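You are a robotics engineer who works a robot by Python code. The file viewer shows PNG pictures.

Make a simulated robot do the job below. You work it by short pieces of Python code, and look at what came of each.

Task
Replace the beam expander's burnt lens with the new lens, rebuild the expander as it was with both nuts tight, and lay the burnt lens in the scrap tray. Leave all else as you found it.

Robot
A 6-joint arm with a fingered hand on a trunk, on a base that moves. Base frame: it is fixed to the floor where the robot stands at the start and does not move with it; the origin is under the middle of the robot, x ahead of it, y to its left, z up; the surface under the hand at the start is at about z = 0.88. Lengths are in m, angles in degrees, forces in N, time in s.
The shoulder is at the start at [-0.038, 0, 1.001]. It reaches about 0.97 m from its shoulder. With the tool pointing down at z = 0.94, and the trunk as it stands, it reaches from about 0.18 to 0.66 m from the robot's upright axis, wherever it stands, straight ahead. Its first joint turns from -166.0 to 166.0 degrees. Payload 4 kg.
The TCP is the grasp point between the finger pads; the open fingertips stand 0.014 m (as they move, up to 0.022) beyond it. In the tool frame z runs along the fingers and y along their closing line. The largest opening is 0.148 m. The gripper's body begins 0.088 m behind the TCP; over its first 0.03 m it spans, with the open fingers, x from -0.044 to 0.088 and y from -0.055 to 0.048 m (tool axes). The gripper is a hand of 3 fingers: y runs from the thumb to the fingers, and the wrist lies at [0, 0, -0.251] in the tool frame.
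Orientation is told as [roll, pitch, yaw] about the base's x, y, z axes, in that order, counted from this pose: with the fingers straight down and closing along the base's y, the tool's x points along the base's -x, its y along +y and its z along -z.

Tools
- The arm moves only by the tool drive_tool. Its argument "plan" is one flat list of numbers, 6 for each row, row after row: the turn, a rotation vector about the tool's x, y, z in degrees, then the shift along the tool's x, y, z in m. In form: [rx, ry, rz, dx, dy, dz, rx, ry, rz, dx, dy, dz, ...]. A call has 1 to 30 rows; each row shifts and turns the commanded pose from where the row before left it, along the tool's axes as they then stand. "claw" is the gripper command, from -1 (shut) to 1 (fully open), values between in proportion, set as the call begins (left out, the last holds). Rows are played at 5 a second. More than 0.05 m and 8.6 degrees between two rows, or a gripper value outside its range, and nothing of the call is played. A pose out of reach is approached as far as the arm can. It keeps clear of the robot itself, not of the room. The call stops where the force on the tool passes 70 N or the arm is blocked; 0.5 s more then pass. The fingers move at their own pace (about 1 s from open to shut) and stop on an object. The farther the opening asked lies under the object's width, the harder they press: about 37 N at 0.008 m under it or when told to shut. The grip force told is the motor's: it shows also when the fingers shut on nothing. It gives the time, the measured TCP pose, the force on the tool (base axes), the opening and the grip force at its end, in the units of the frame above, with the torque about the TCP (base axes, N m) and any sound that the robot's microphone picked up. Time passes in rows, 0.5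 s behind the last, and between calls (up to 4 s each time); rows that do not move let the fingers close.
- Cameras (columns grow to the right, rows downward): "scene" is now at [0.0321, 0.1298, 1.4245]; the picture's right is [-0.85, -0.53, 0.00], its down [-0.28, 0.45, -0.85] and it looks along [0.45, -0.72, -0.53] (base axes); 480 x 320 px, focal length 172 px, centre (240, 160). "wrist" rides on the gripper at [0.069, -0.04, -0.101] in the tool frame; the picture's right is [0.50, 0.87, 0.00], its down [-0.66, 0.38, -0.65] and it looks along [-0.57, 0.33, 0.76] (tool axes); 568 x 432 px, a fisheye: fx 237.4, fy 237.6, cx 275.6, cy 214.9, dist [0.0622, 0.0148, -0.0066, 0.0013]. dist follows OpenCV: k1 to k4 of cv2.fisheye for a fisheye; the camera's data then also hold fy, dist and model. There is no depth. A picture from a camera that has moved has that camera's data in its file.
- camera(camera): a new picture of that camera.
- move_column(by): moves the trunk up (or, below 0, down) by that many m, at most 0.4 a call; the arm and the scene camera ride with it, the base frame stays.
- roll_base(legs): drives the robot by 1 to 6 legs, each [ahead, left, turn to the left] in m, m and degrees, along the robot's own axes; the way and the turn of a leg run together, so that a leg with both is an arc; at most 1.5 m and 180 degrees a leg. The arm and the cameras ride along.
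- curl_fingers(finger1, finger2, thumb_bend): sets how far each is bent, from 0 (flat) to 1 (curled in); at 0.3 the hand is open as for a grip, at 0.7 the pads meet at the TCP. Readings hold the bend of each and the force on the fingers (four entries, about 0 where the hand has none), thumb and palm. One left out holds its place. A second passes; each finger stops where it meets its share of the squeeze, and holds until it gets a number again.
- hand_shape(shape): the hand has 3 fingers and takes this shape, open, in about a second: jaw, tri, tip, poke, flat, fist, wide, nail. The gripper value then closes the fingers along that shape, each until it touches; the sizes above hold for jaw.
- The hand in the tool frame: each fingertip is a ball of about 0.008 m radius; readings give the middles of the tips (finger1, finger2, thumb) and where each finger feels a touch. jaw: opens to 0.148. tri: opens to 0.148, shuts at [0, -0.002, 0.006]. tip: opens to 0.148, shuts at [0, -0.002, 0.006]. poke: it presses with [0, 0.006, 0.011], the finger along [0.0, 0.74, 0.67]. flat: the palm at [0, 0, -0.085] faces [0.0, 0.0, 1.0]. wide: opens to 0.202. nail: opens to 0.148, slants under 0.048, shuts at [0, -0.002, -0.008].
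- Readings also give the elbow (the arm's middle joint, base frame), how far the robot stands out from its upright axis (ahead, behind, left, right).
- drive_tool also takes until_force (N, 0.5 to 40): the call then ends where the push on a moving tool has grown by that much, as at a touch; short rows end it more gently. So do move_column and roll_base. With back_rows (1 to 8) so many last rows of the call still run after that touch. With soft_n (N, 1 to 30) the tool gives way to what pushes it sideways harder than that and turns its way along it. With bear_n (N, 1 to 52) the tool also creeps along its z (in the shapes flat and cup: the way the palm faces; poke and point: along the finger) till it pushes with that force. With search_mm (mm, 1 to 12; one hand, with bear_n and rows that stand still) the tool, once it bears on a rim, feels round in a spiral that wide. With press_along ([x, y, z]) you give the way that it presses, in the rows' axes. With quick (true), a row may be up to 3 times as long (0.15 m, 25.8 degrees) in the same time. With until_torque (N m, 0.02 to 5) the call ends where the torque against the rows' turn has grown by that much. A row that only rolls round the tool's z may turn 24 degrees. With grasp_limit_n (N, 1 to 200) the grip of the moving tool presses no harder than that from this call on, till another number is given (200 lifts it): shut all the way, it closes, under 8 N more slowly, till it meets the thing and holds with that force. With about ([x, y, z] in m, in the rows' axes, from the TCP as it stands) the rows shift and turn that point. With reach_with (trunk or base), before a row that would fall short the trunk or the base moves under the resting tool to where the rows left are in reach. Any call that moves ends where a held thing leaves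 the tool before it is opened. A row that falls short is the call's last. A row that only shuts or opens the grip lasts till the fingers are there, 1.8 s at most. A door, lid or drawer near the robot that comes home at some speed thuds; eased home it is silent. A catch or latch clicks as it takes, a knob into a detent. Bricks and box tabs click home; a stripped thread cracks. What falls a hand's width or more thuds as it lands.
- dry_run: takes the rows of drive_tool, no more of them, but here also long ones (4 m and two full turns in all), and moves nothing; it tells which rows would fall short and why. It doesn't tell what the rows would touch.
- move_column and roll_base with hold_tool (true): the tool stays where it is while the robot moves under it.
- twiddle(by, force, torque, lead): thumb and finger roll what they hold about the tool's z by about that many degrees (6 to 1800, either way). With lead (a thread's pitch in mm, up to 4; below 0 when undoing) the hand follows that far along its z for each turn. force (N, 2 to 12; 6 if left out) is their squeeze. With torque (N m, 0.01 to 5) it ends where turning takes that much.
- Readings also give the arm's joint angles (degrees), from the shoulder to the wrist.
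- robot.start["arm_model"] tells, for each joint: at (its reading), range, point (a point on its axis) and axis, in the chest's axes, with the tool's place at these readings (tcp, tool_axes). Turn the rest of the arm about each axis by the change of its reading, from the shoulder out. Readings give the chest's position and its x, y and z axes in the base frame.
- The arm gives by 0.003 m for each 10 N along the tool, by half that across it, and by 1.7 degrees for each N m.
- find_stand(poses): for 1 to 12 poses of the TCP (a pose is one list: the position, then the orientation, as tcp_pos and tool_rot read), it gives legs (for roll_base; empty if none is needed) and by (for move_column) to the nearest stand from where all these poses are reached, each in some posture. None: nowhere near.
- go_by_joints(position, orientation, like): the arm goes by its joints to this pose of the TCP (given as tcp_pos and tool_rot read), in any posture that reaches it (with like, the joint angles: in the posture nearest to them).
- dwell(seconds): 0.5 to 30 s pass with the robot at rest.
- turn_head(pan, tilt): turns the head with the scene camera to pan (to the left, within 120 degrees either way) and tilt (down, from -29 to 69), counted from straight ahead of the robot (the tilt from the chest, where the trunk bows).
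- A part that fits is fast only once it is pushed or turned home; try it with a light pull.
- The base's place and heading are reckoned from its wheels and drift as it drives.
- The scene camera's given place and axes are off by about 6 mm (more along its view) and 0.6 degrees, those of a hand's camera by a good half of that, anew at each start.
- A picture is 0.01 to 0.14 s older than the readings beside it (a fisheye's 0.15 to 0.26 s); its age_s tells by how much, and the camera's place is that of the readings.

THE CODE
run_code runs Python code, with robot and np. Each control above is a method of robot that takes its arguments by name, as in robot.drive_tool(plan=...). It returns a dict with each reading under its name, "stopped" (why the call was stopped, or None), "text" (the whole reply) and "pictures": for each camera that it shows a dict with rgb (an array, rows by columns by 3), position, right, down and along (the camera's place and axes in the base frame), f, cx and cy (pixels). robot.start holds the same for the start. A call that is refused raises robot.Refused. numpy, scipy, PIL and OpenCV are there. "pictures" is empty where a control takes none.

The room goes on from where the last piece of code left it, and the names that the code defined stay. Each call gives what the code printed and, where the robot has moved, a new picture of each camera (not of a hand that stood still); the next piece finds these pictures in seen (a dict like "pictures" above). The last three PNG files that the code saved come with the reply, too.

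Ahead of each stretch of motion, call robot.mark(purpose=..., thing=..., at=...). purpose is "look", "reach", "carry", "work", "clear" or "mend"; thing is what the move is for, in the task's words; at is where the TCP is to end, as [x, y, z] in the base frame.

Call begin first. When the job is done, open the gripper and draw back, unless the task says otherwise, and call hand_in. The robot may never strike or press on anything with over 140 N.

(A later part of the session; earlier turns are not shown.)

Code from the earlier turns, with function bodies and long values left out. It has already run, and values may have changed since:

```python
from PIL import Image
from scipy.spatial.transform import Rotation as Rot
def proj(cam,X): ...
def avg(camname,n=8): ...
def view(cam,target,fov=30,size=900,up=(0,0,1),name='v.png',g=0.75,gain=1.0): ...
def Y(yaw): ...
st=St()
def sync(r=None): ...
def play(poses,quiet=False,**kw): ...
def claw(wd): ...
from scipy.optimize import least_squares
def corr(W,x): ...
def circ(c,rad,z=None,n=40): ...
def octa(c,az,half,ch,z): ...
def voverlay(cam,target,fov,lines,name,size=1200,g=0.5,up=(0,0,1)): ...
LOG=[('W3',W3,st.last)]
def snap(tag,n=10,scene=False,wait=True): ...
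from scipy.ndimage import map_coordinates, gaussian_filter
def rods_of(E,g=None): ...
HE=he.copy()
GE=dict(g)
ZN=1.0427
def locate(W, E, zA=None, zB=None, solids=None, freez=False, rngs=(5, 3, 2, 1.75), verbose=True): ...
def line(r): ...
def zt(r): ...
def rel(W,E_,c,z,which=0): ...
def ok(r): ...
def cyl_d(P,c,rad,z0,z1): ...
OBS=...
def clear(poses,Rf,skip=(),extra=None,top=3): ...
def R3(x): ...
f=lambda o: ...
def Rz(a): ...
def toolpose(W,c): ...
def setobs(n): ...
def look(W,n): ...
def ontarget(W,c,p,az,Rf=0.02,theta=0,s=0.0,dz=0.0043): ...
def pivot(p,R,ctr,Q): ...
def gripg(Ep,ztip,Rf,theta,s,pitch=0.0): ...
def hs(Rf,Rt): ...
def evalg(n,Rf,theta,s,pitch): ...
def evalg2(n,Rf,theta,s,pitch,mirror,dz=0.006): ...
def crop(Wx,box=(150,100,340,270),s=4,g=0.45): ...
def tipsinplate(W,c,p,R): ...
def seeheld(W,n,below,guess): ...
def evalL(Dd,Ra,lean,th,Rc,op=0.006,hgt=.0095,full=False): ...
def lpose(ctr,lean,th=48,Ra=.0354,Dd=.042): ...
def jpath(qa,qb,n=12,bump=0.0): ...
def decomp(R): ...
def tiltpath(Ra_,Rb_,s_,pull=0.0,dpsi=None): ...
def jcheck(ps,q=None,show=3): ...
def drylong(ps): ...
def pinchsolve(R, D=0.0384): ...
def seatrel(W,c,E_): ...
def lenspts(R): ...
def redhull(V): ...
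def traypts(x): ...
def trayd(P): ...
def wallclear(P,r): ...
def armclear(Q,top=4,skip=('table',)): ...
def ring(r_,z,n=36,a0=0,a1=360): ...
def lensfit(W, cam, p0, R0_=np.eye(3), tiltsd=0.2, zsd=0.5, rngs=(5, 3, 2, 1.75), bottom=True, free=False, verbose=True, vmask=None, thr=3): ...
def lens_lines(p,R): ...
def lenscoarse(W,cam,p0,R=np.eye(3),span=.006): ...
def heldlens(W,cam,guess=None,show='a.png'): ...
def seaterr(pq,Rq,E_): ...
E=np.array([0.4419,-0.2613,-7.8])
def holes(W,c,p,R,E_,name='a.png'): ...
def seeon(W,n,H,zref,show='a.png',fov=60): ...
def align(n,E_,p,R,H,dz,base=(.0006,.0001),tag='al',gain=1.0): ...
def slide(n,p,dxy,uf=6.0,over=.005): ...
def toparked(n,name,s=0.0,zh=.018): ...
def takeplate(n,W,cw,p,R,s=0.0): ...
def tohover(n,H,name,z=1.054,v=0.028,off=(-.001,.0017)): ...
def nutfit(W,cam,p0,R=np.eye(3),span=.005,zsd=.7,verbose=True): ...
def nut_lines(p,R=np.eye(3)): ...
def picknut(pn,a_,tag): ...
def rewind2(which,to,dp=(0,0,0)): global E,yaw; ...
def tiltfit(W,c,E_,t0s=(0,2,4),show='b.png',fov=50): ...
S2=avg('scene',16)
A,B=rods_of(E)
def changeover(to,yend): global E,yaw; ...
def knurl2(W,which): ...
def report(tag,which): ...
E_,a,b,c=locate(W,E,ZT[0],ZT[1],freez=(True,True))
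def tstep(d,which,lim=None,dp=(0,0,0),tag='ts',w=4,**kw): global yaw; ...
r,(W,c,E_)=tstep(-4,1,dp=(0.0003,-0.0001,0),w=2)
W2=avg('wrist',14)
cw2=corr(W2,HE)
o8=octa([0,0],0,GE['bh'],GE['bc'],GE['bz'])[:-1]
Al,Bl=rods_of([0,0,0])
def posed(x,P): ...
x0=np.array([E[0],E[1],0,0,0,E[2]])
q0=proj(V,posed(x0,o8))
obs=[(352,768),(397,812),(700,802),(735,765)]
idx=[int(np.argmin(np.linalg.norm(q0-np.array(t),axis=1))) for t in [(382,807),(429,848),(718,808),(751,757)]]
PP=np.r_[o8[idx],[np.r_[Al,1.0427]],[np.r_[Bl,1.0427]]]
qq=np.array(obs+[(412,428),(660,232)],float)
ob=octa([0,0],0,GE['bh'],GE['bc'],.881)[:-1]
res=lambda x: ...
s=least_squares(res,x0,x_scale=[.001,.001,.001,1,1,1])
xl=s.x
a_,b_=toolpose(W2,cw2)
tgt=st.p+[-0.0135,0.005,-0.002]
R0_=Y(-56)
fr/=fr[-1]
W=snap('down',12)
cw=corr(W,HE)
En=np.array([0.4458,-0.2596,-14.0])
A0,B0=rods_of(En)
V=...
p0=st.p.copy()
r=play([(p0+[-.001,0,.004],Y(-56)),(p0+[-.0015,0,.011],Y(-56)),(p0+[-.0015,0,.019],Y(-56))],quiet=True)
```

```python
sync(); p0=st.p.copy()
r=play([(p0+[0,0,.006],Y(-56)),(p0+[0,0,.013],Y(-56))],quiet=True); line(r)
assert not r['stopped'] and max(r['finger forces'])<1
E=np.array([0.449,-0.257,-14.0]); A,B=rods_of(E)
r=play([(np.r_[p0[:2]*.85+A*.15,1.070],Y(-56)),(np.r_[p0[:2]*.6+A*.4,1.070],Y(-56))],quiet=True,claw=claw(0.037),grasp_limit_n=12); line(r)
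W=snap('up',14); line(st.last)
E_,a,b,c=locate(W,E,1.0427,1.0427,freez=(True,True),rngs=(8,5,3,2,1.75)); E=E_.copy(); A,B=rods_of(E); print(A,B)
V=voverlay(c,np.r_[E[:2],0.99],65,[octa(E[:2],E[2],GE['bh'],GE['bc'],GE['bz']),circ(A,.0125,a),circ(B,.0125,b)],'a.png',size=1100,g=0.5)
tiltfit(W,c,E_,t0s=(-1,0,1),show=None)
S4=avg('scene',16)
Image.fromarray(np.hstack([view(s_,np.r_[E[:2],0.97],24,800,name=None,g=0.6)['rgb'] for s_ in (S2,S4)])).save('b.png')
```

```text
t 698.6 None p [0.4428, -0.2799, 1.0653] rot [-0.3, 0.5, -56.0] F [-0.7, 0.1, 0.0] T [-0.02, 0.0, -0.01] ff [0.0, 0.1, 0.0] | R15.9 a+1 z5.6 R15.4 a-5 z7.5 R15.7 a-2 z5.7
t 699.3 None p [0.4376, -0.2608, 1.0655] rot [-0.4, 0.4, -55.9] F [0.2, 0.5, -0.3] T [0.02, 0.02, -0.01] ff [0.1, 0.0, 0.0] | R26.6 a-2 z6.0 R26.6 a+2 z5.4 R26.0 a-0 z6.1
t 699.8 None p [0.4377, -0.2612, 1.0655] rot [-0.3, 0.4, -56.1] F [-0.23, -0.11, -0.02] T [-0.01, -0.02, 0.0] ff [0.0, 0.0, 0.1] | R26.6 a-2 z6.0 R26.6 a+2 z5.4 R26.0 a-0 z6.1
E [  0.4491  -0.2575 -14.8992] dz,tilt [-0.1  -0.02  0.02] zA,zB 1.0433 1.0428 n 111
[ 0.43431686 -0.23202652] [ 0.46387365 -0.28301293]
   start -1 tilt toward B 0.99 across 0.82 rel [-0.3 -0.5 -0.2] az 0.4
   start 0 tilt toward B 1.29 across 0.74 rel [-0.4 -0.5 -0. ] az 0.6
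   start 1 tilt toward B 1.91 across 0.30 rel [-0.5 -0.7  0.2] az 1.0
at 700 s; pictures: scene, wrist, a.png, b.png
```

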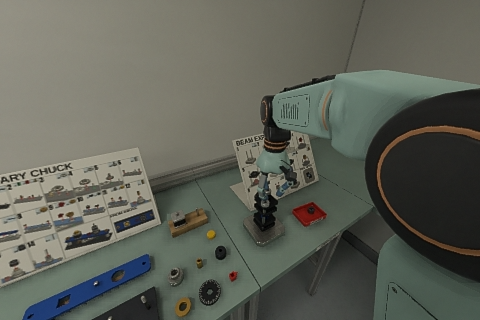

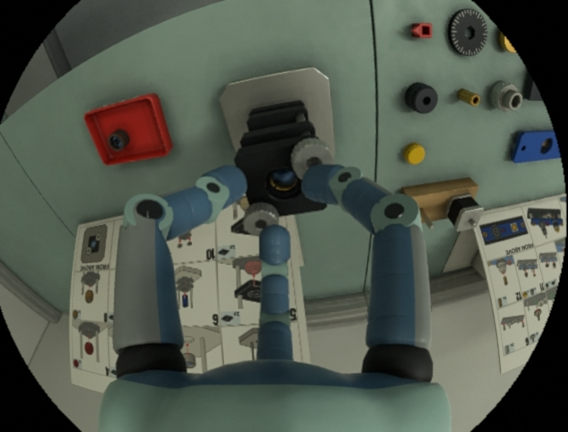

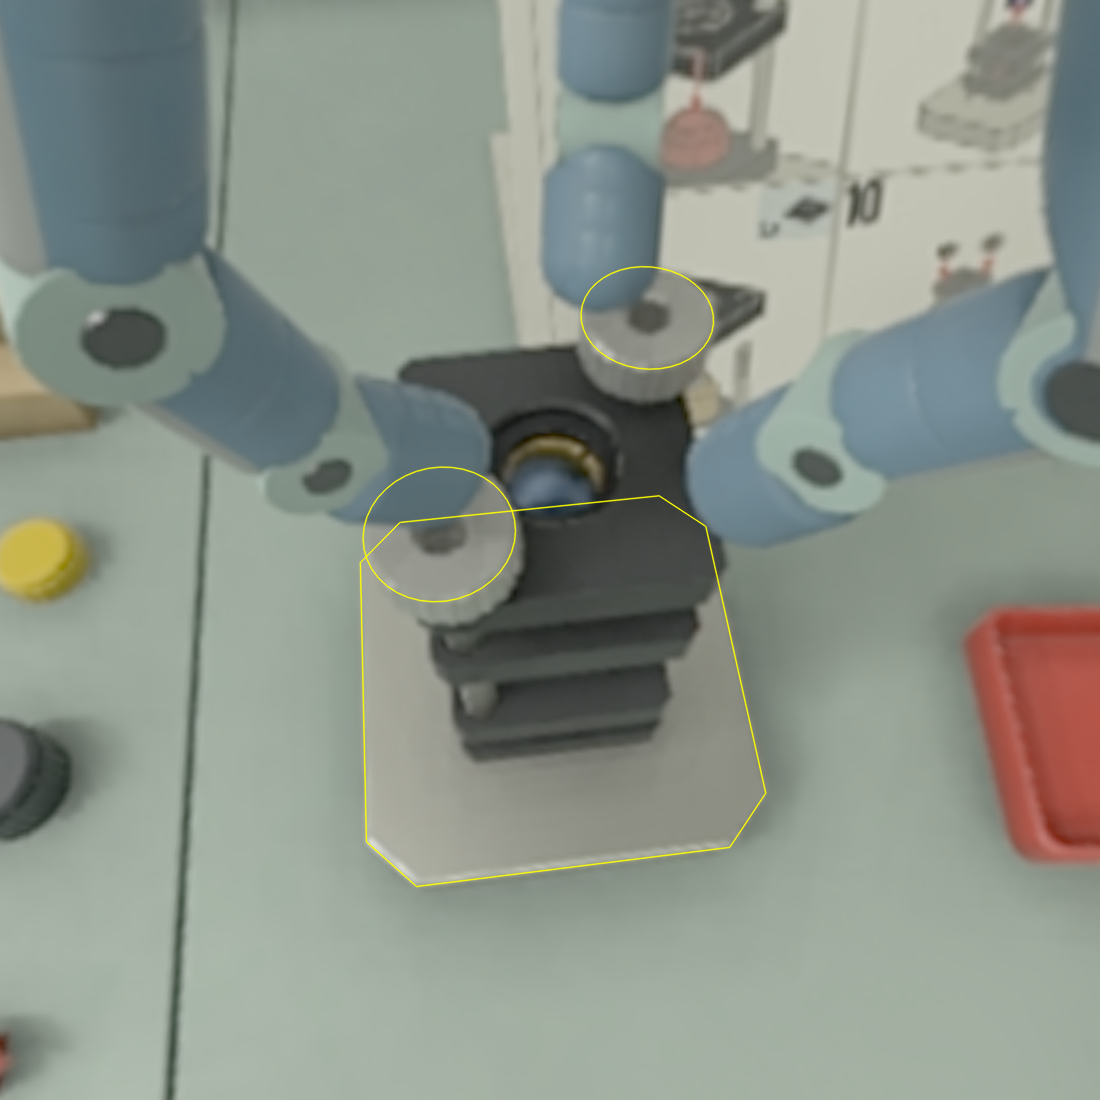

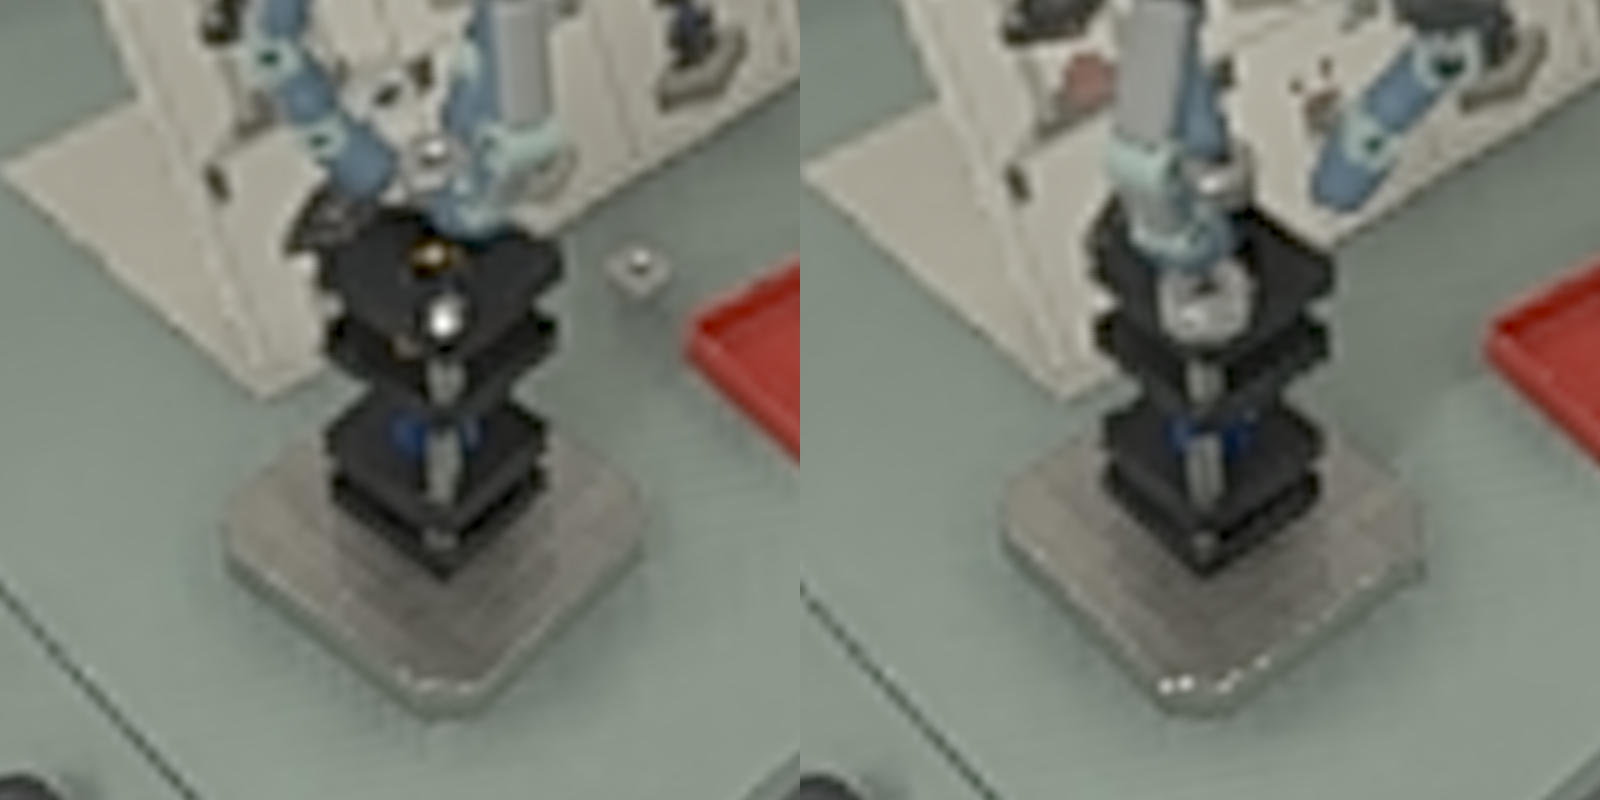

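```python
for i in (0,1,2):
    tag,W_,rd=LOG[i]; W_['rd']=W_.get('rd',rd)
    for e0 in ([0.439,-0.262,-14.],[0.441,-0.262,-9.]):
        E0,a0,b0,c0=locate(W_,np.array(e0),ZN,ZN,rngs=(8,5,3,2,1.75),verbose=True)
ZT={0:1.043,1:1.0427}
for w_ in (1,0):
    o,E0,top,c0=knurl2(W,w_); print(w_,f(o),np.round(E0,4),top)
for tag,W_,rd in LOG[-12:]:
    if tag in('co','rw','tB0','tB3'):
        Es=E.copy(); E=np.array([0.4422,-0.2612,-7.9]); o,E0,top,c0=knurl2(W_,0); E=Es; print(tag,'A phase',f(o))
```

```text
E [  0.4369  -0.2639 -14.0201] dz,tilt [-0.97 -0.   -0.02] zA,zB 1.0427 1.0427 n 147
E [  0.4369  -0.2639 -14.0201] dz,tilt [-0.97 -0.   -0.02] zA,zB 1.0427 1.0427 n 147
E [  0.437   -0.2645 -13.8806] dz,tilt [-0.44 -0.02 -0.01] zA,zB 1.0427 1.0427 n 134
E [  0.437   -0.2645 -13.8812] dz,tilt [-0.44 -0.03 -0.01] zA,zB 1.0427 1.0427 n 133
E [  0.4367  -0.2642 -13.9859] dz,tilt [0.26 0.03 0.01] zA,zB 1.0427 1.0427 n 132
E [  0.4367  -0.2642 -13.9859] dz,tilt [0.26 0.03 0.01] zA,zB 1.0427 1.0427 n 132
1  6.1@  0.3  1.4@ 12.4  1.6@  1.0 [  0.4492  -0.2575 -14.9283] 1.042681114023788
0  4.5@ 14.8  3.0@ 13.5  5.4@  1.0 [  0.4491  -0.2575 -14.8983] 1.0432392930296073
tB0 A phase  4.7@ 15.0  3.5@ 12.5  5.3@  0.4
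rw A phase  4.9@  0.7  2.9@ 13.2  2.9@  0.7
tB3 A phase  3.0@ 13.5  2.8@ 11.5  4.5@ 13.4
at 700 s; pictures: none, as the robot has not moved
```

```python
robot.mark(purpose='reach',thing='nut',at=[float(A[0]),float(A[1]),1.043])
a_,b_=toolpose(W,c); off=st.p-a_; print('cmd - cam tool',np.round(off*1e3,1))
p0=st.p.copy()
ps=[(np.r_[p0[:2]+(A-p0[:2])*a,z],Y(y_)) for a,z,y_ in((.3,1.070,-61),(.75,1.068,-69),(1,1.063,-76),(1,1.055,-81),(1,1.049,-82))]
setobs(4); OBS['nutB']=lambda P: cyl_d(P,B,.0127,1.029,1.044); OBS['nutA']=lambda P: cyl_d(P,A,.0127,1.029,1.044)
clear(ps,R3(.0265),skip=('part',),top=4)
r=play(ps,quiet=True); line(r); yaw=-82
W=snap('coA',12)
E_,a,b,c=locate(W,E,ZT[0],ZT[1]); E=0.5*E+0.5*E_
d=rel(W,E_,c,ZT[0],0); print('d',np.round(d*1e3,1))
view(c,np.r_[A,1.036],45,800,name='a.png',g=0.6);
```

```text
cmd - cam tool [ 0.  -1.2  4.1]
clearance: [('nutA', 5.8, 4, 'th'), ('stack', 6.0, 4, 'f2'), ('nutB', 9.3, 4, 'f2'), ('rodA', 15.0, 4, 'th')]
t 701.1 None p [0.4327, -0.2315, 1.0452] rot [-0.4, 0.1, -82.1] F [0.1, 0.6, 0.8] T [-0.03, 0.01, -0.01] ff [0.0, 0.0, 0.1] | R26.6 a-2 z6.0 R26.6 a+2 z5.4 R26.0 a-0 z6.1
E [  0.4493  -0.2561 -14.8649] dz,tilt [0.04 0.02 0.01] zA,zB 1.043 1.0427 n 104
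d [ 1.7 -0.9 -2.3]
at 702 s; pictures: scene, wrist, a.png
```

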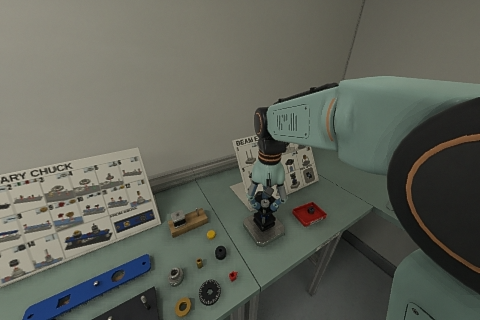

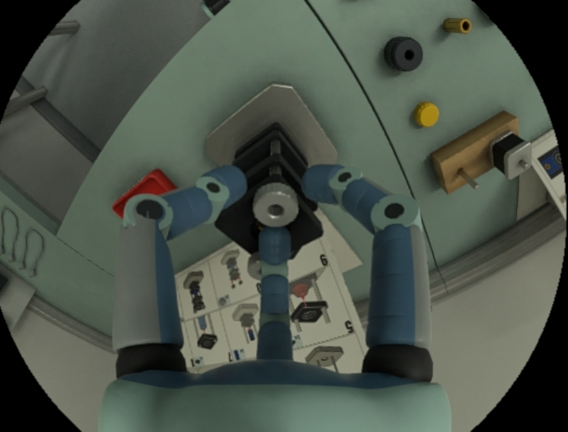

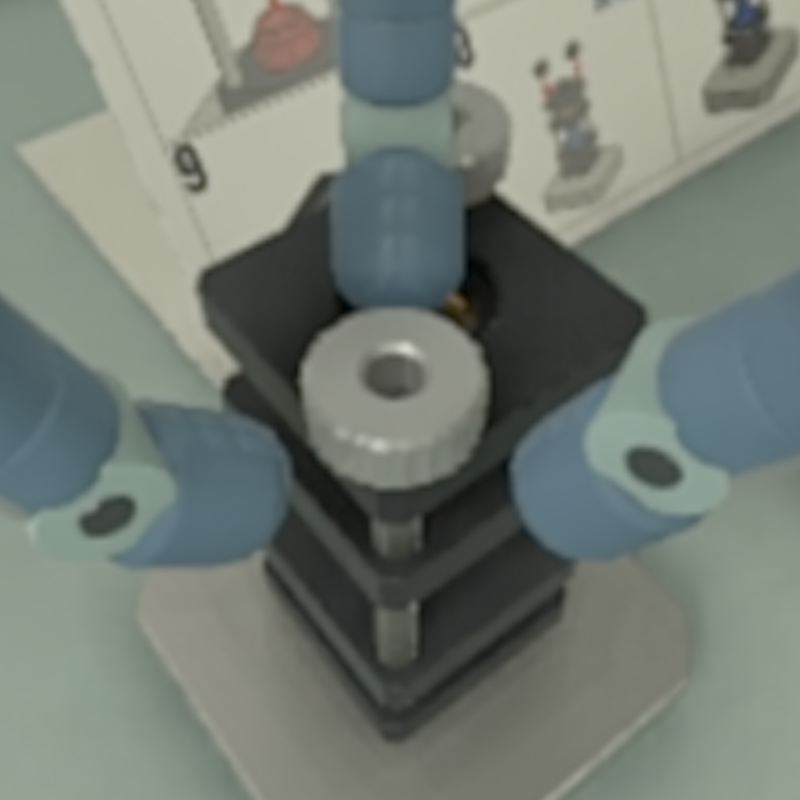

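```python
robot.mark(purpose='work',thing='nut',at=[float(A[0]),float(A[1]),1.043])
dp=np.array([d[0]*.8,d[1]*.8,-0.0018])
r=play([(st.p+dp,st.R)]*3,quiet=True,claw=claw(0.014),grasp_limit_n=12); line(r)
W,c,E_=report('tA2',0)
d=rel(W,E_,c,ZT[0],0)
if ok(r) and np.hypot(*d[:2])<.0016:
    r,(W,c,E_)=tstep(-22,0,dp=(d[0]*.6,d[1]*.6,0))
view(c,np.r_[A,1.036],34,800,name='a.png',g=0.6);
```

```text
t 702.7 None p [0.4339, -0.2299, 1.0427] rot [-0.4, 0.1, -82.0] F [0.32, -0.51, 0.15] T [0.01, 0.0, 0.05] ff [6.6, 7.8, 5.7] | R18.7 a-2 z4.1 R18.2 a-1 z4.8 R18.2 a+2 z4.2
t 703.2 None p [0.4338, -0.2299, 1.0428] rot [-0.3, 0.1, -82.1] F [1.49, -1.14, -0.03] T [0.0, -0.02, -0.02] ff [5.6, 7.1, 4.7] | R17.8 a-0 z4.6 R19.0 a+0 z5.2 R18.2 a+2 z4.2
   yaw -82 phase 10.3@ 14.3  1.2@ 12.3  2.7@  0.4 E [  0.4495  -0.2576 -14.8314] top 1.0430 nut-tcp [0.3 0.1 0.5]
t 705.3 None p [0.435, -0.2309, 1.0422] rot [-0.5, -0.1, -104.0] F [-1.76, -1.59, 0.29] T [-0.01, 0.0, 0.1] ff [7.8, 10.2, 8.9] | R17.8 a-8 z3.8 R17.8 a-0 z5.1 R18.6 a-0 z5.3
   yaw -104 phase 10.7@ 14.7  0.6@  0.8  3.0@ 14.6 E [  0.4501  -0.2574 -14.9923] top 1.0431 nut-tcp [-1.2  0.4  0.4]
at 705 s; pictures: scene, wrist, a.png
```

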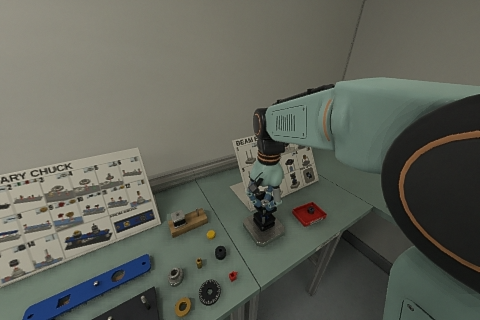

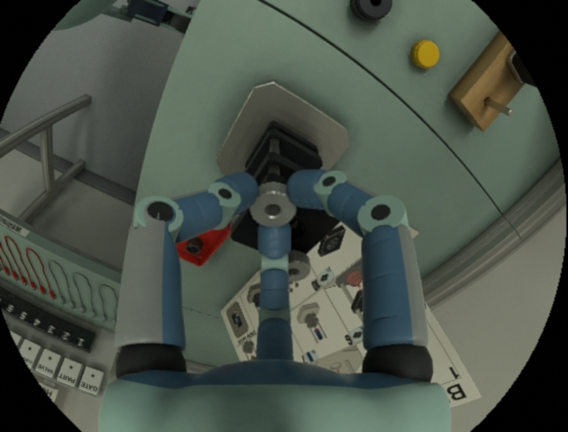

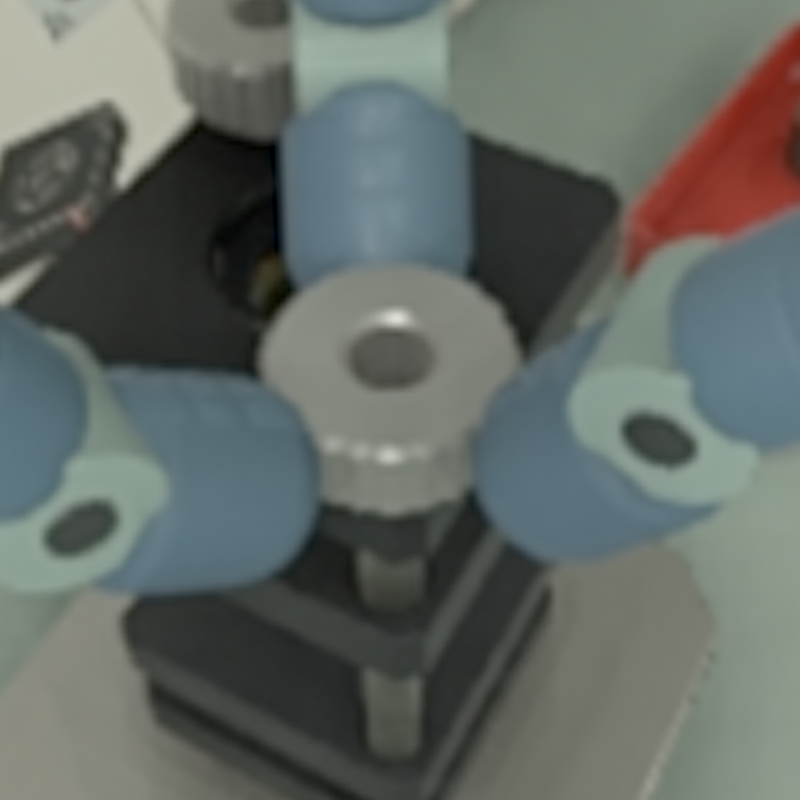

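```python
y0=yaw
r,(W,c,E_)=tstep(-100,0,dp=(-0.0007,0.0002,0.0006),w=4,until_torque=0.13); print('turned',y0-yaw)
view(c,np.r_[A,1.036],34,800,name='a.png',g=0.6);
```

```text
t 711.7 None p [0.4351, -0.2322, 1.0435] rot [-0.1, -0.4, 156.4] F [-0.02, -1.93, 0.07] T [0.03, -0.03, 0.21] ff [7.8, 10.2, 8.5] | R17.7 a-0 z3.6 R18.2 a-4 z4.6 R18.6 a-0 z5.3
   yaw -204 phase  4.7@  0.5  2.2@  4.0  2.7@  1.1 E [  0.4502  -0.2557 -14.9063] top 1.0424 nut-tcp [ 0.3  0.9 -0.2]
turned 100
at 712 s; pictures: scene, wrist, a.png
```

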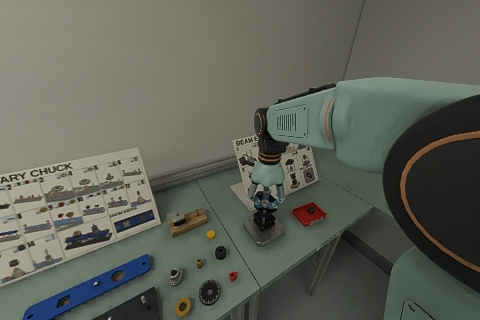

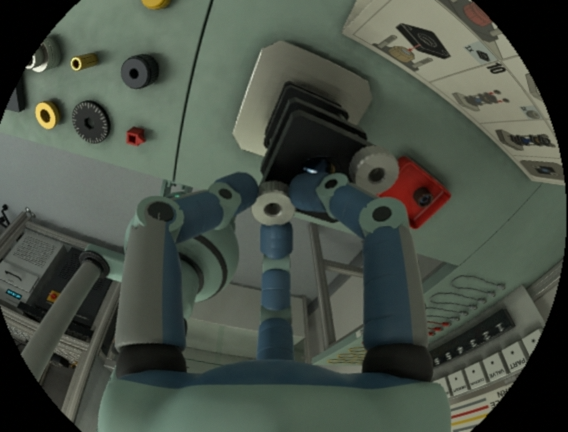

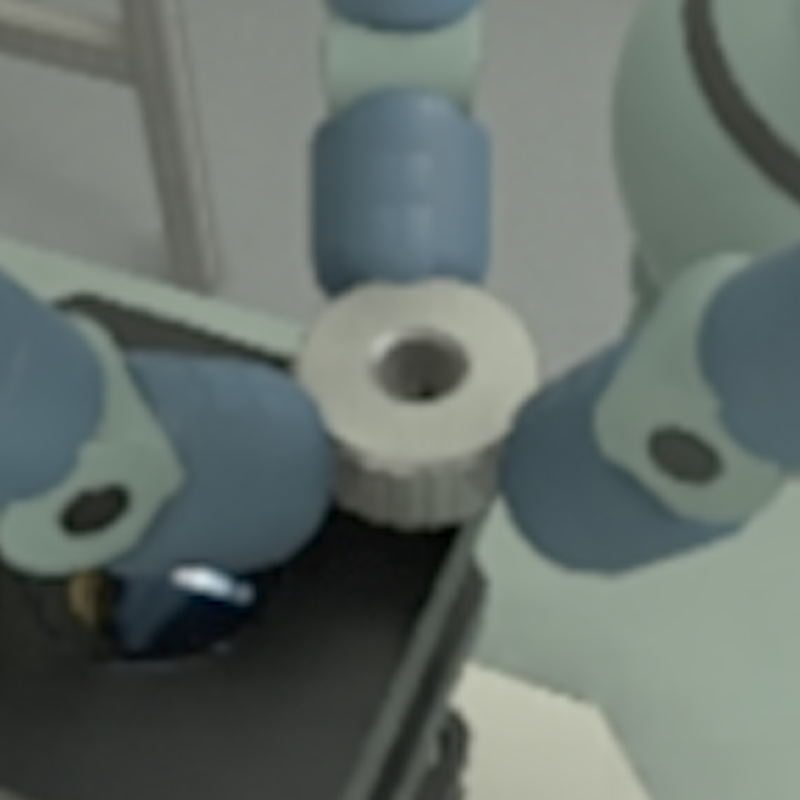

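```python
r,(W,c,E_)=tstep(-8,0,lim=15,dp=(0.0002,0.0003,-0.0003),w=3)
view(c,np.r_[A,1.036],34,800,name='a.png',g=0.6);
```

```text
t 713.2 None p [0.4335, -0.2316, 1.0421] rot [0.0, -0.3, 148.6] F [-1.04, -1.07, 0.1] T [-0.05, -0.01, 0.25] ff [13.5, 11.7, 10.4] | R18.3 a-4 z5.4 R17.4 a+10 z4.3 R17.8 a-1 z3.8
   yaw -212 phase  3.8@  0.9  2.5@  4.8  2.5@  1.2 E [  0.4497  -0.2566 -14.9574] top 1.0426 nut-tcp [ 0.9  0.  -0.5]
at 713 s; pictures: scene, wrist, a.png
```

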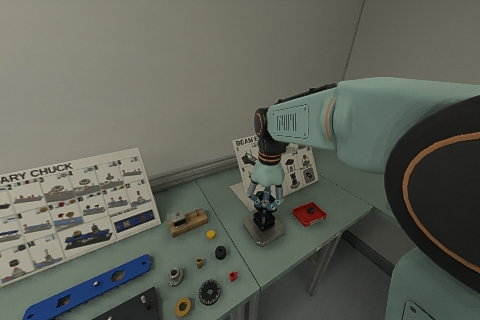

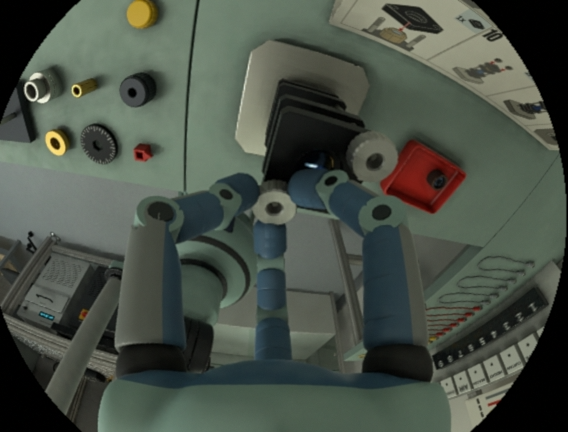

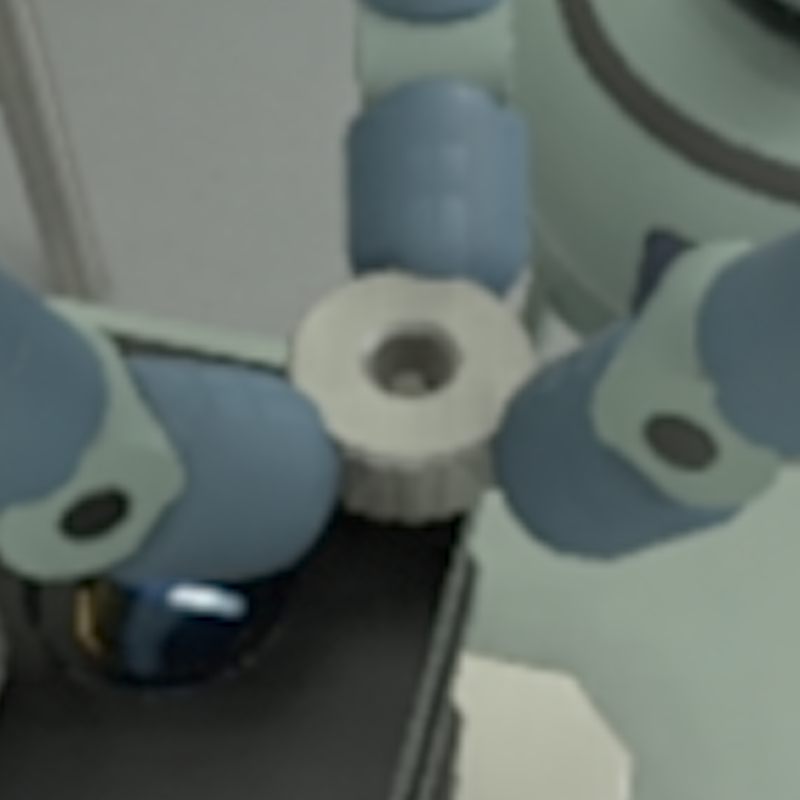

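```python
r,(W,c,E_)=tstep(-6,0,lim=17,dp=(0.0005,0,-0.0002),w=3)
d=rel(W,E_,c,ZT[0],0)
view(c,np.r_[A,1.036],34,800,name='a.png',g=0.6);
```

```text
t 714.5 None p [0.434, -0.23, 1.0437] rot [0.0, -0.2, 142.3] F [-2.72, -1.37, 0.06] T [0.0, 0.03, 0.28] ff [14.9, 14.2, 11.9] | R18.3 a-4 z5.4 R17.3 a-0 z5.1 R17.2 a-1 z3.9
   yaw -218 phase  6.0@ 14.8  1.2@  2.8  2.3@ 14.1 E [  0.4485  -0.256  -14.6747] top 1.0418 nut-tcp [ 1.  -0.9  0.3]
at 714 s; pictures: scene, wrist, a.png
```

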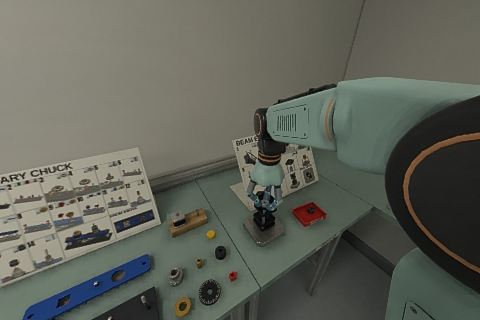

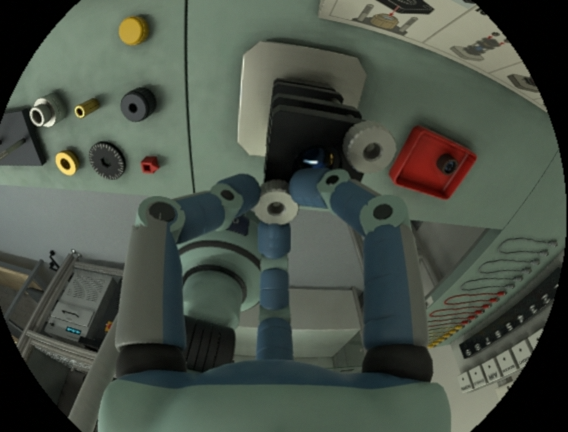

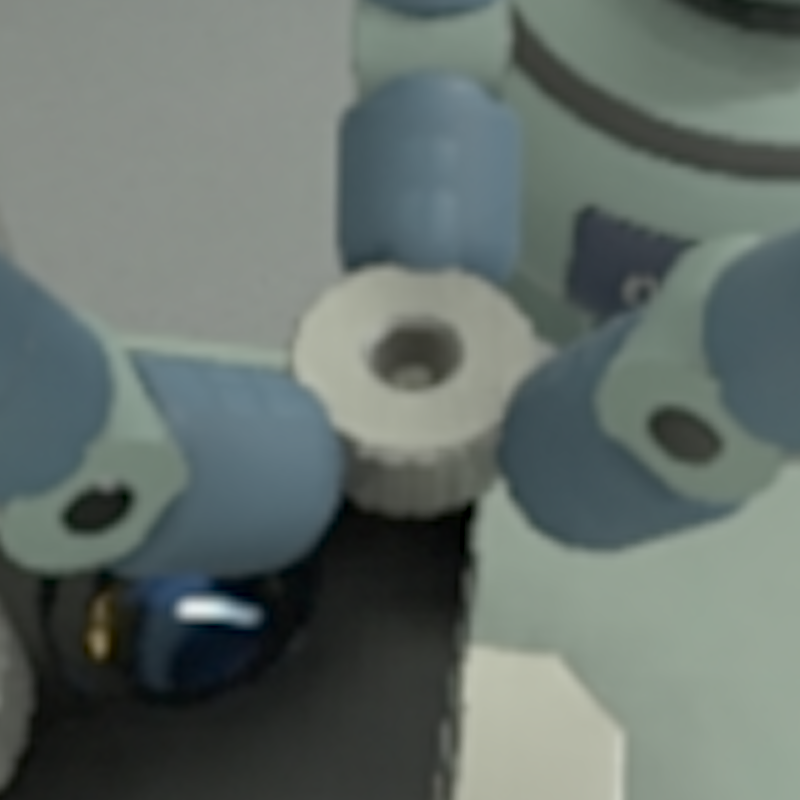

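```python
r,(W,c,E_)=tstep(-6,0,dp=(0.0004,-0.0004,0),w=3)
view(c,np.r_[A,1.036],34,800,name='a.png',g=0.6);
```

```text
t 715.9 None p [0.4343, -0.2306, 1.0438] rot [0.1, -0.1, 136.5] F [-0.69, -0.6, -0.26] T [0.06, 0.03, 0.23] ff [13.6, 15.6, 11.6] | R19.2 a-3 z3.7 R16.9 a+3 z5.4 R17.8 a+1 z4.1
   yaw -224 phase  4.0@  0.1  1.1@ 14.9  1.2@ 13.6 E [  0.4493  -0.2545 -14.6889] top 1.0418 nut-tcp [ 0.6 -0.3  0.3]
at 716 s; pictures: scene, wrist, a.png
```

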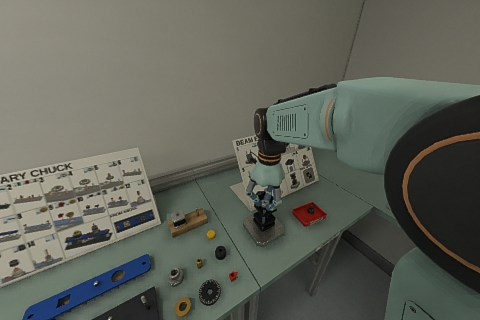

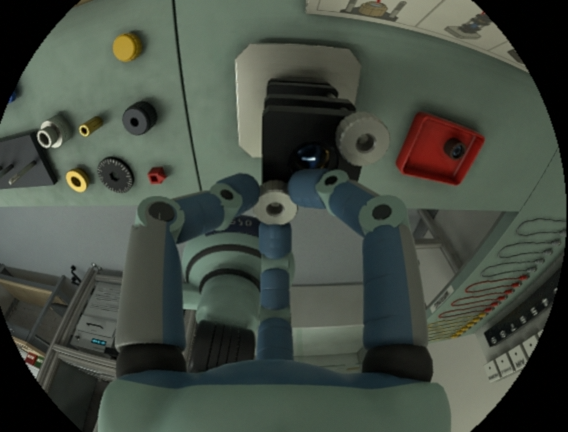

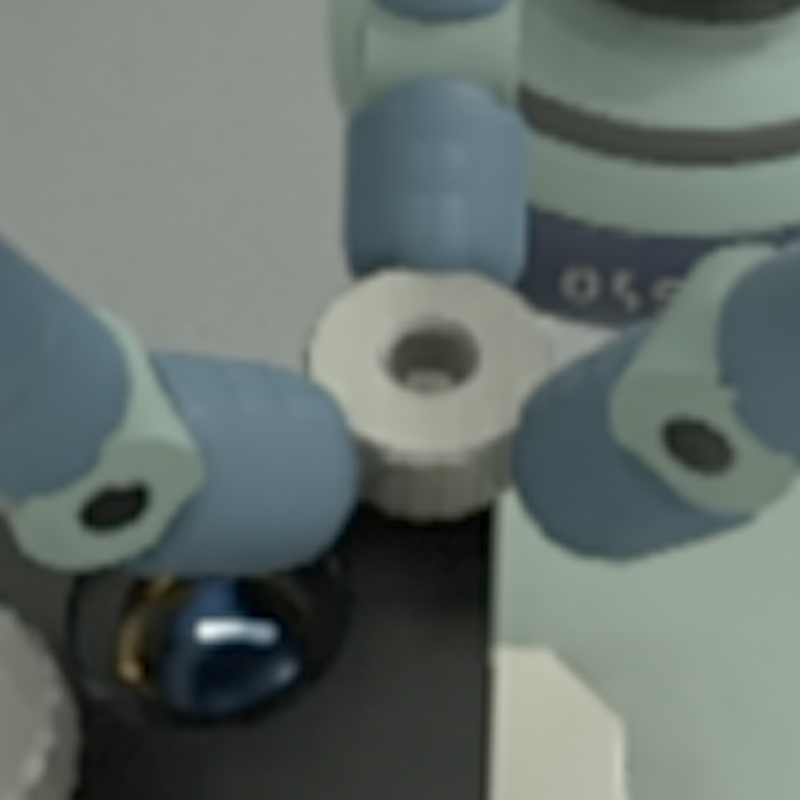

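```python
def unwrap(W_,which,azc,half=60):
    E0,a0,b0,c0=locate(W_,E,ZT[0],ZT[1],freez=(which==0,which==1),rngs=(6,3,2,1.75),verbose=False); ctr=rods_of(E0)[which]; top=(a0,b0)[which]
    t=azc+np.arange(-half,half,0.125); zz=np.linspace(.003,-.012,90); Tt,Z=np.meshgrid(np.radians(t+E0[2]),top+zz)
    X=np.stack([ctr[0]+.0125*np.cos(Tt),ctr[1]+.0125*np.sin(Tt),Z],-1); m=proj(c0,X)
    im=map_coordinates(W_['rgb'].mean(2),[m[...,1],m[...,0]],order=3); hp=im-gaussian_filter(im,(0,50))
    return np.clip(128+hp*9,0,255).astype(np.uint8)
ims=[]
for tag,W_,rd in LOG[-4:]:
    u=unwrap(W_,0,-214+210+15); u[:4,::120]=255; ims.append(u); ims.append(np.zeros((4,u.shape[1]),np.uint8))
Image.fromarray(np.vstack(ims)).resize((1440,752)).save('a.png')
Image.fromarray(np.hstack([view(locate(W_,E,ZT[0],ZT[1],verbose=False)[3],np.r_[A,1.038],14,450,name=None,g=0.8)['rgb'] for tag,W_,rd in LOG[-4:]])).save('b.png')
```

```text
at 716 s; pictures: a.png, b.png
```

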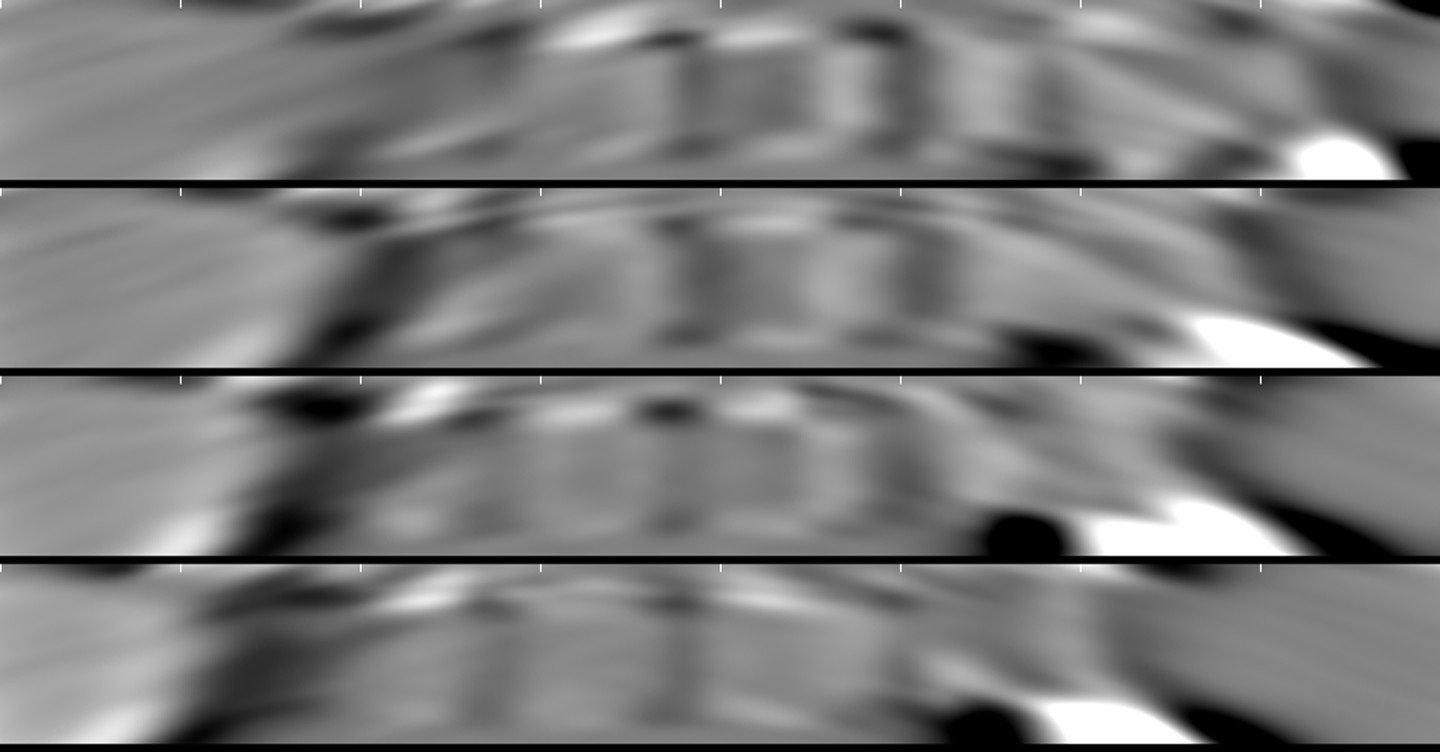

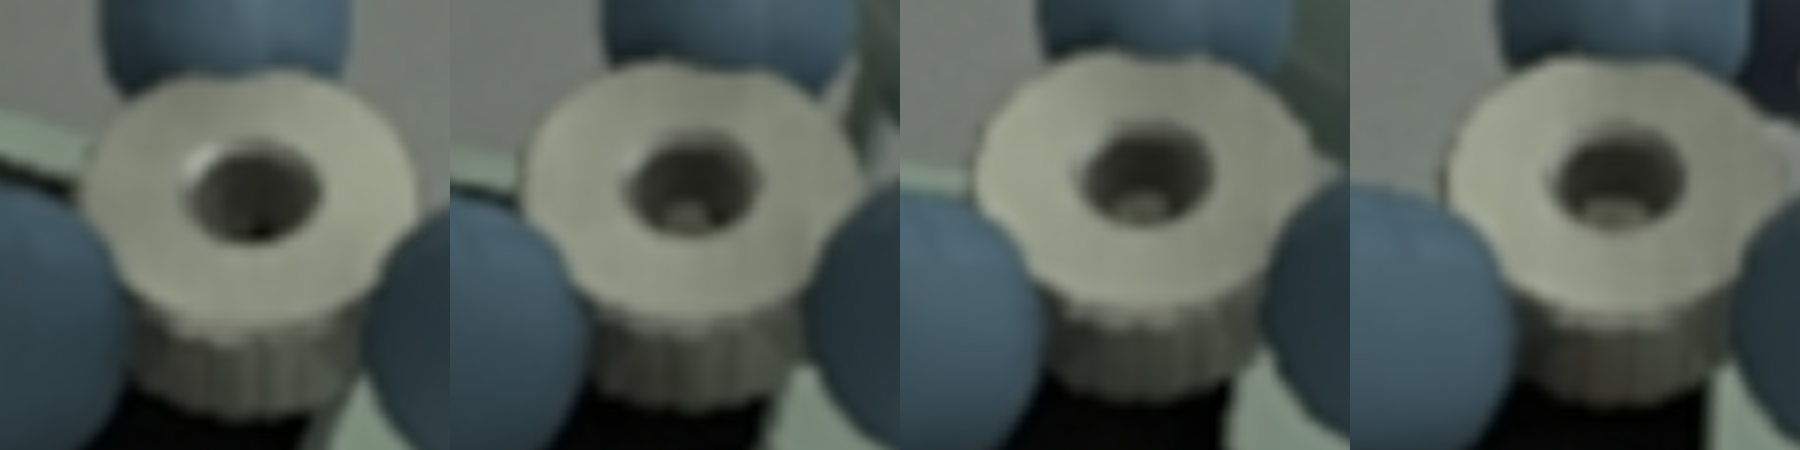

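```python
r,(W,c,E_)=tstep(-5,0,dp=(0.0002,-0.0001,0),w=2.5); print('   at end of rows T',r['torque'])
ims=[]
for tag,W_,rd in LOG[-3:]:
    u=unwrap(W_,0,-224+210+15); u[:4,::120]=255; ims.append(u); ims.append(np.zeros((4,u.shape[1]),np.uint8))
Image.fromarray(np.vstack(ims)).resize((1440,564)).save('a.png')
```

```text
t 717.2 None p [0.4349, -0.2305, 1.0436] rot [0.2, -0.2, 131.3] F [0.19, -0.86, 0.05] T [-0.03, -0.01, 0.24] ff [15.4, 14.1, 10.3] | R19.2 a-3 z3.7 R17.8 a+7 z3.8 R17.0 a+0 z4.5
   yaw -229 phase  5.1@  0.6  0.7@  2.4  1.2@  1.4 E [  0.4482  -0.2566 -14.7905] top 1.0424 nut-tcp [ 0.  -0.6 -0.5]
   at end of rows T [0.0, 0.0, 0.29]
at 717 s; pictures: scene, wrist, a.png
```

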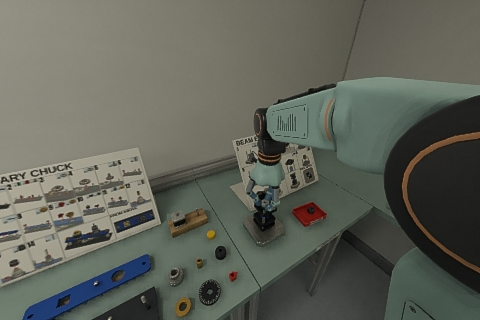

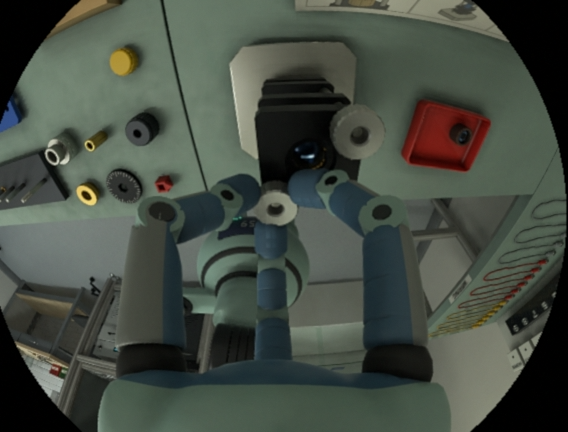

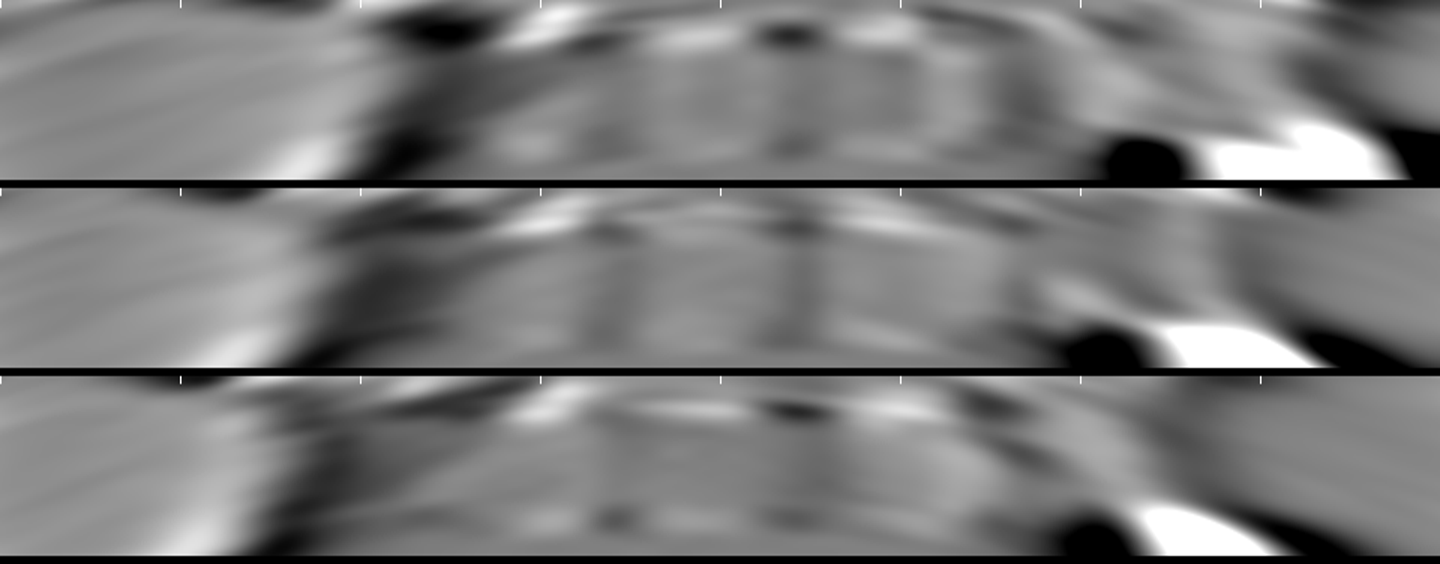

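```python
ZT[0]=1.0426
r,(W,c,E_)=tstep(-3,0,lim=22,dp=(0,-0.0003,-0.0009),w=1.5); print('   at end of rows T',r['torque'])
d=rel(W,E_,c,ZT[0],0)
if not r['stopped'] and zt(st.last).min()>0.003 and np.hypot(*st.last['mean force'][:2])<4 and np.hypot(*d[:2])<.0015:
    r,(W,c,E_)=tstep(-3,0,lim=26,dp=(d[0]*.4,d[1]*.4,0),w=1.5); print('   at end of rows T',r['torque'])
view(c,np.r_[A,1.036],34,800,name='a.png',g=0.6);
```

```text
t 718.6 None p [0.4352, -0.2302, 1.0435] rot [0.3, -0.2, 128.7] F [0.6, 0.54, -0.39] T [0.01, 0.01, 0.28] ff [21.4, 19.4, 15.0] | R19.2 a-3 z3.7 R17.8 a+2 z4.0 R17.0 a+0 z4.5
   yaw -232 phase  5.1@ 14.8  0.7@  2.3  1.3@  0.4 E [  0.4487  -0.2553 -14.7835] top 1.0420 nut-tcp [-0. -1. -0.]
   at end of rows T [-0.02, 0.03, 0.27]
t 720.0 None p [0.4348, -0.2299, 1.0429] rot [0.3, -0.3, 125.6] F [0.02, 0.74, 2.42] T [0.0, 0.04, 0.33] ff [26.6, 24.8, 18.3] | R19.2 a-3 z3.7 R17.7 a-1 z3.4 R15.7 a+3 z2.6
   yaw -235 phase  5.6@  0.2  0.4@ 14.1  1.8@  1.1 E [  0.4496  -0.2566 -14.7042] top 1.0421 nut-tcp [-0.6 -1.3  0.3]
   at end of rows T [-0.02, 0.01, 0.3]
at 720 s; pictures: scene, wrist, a.png
```

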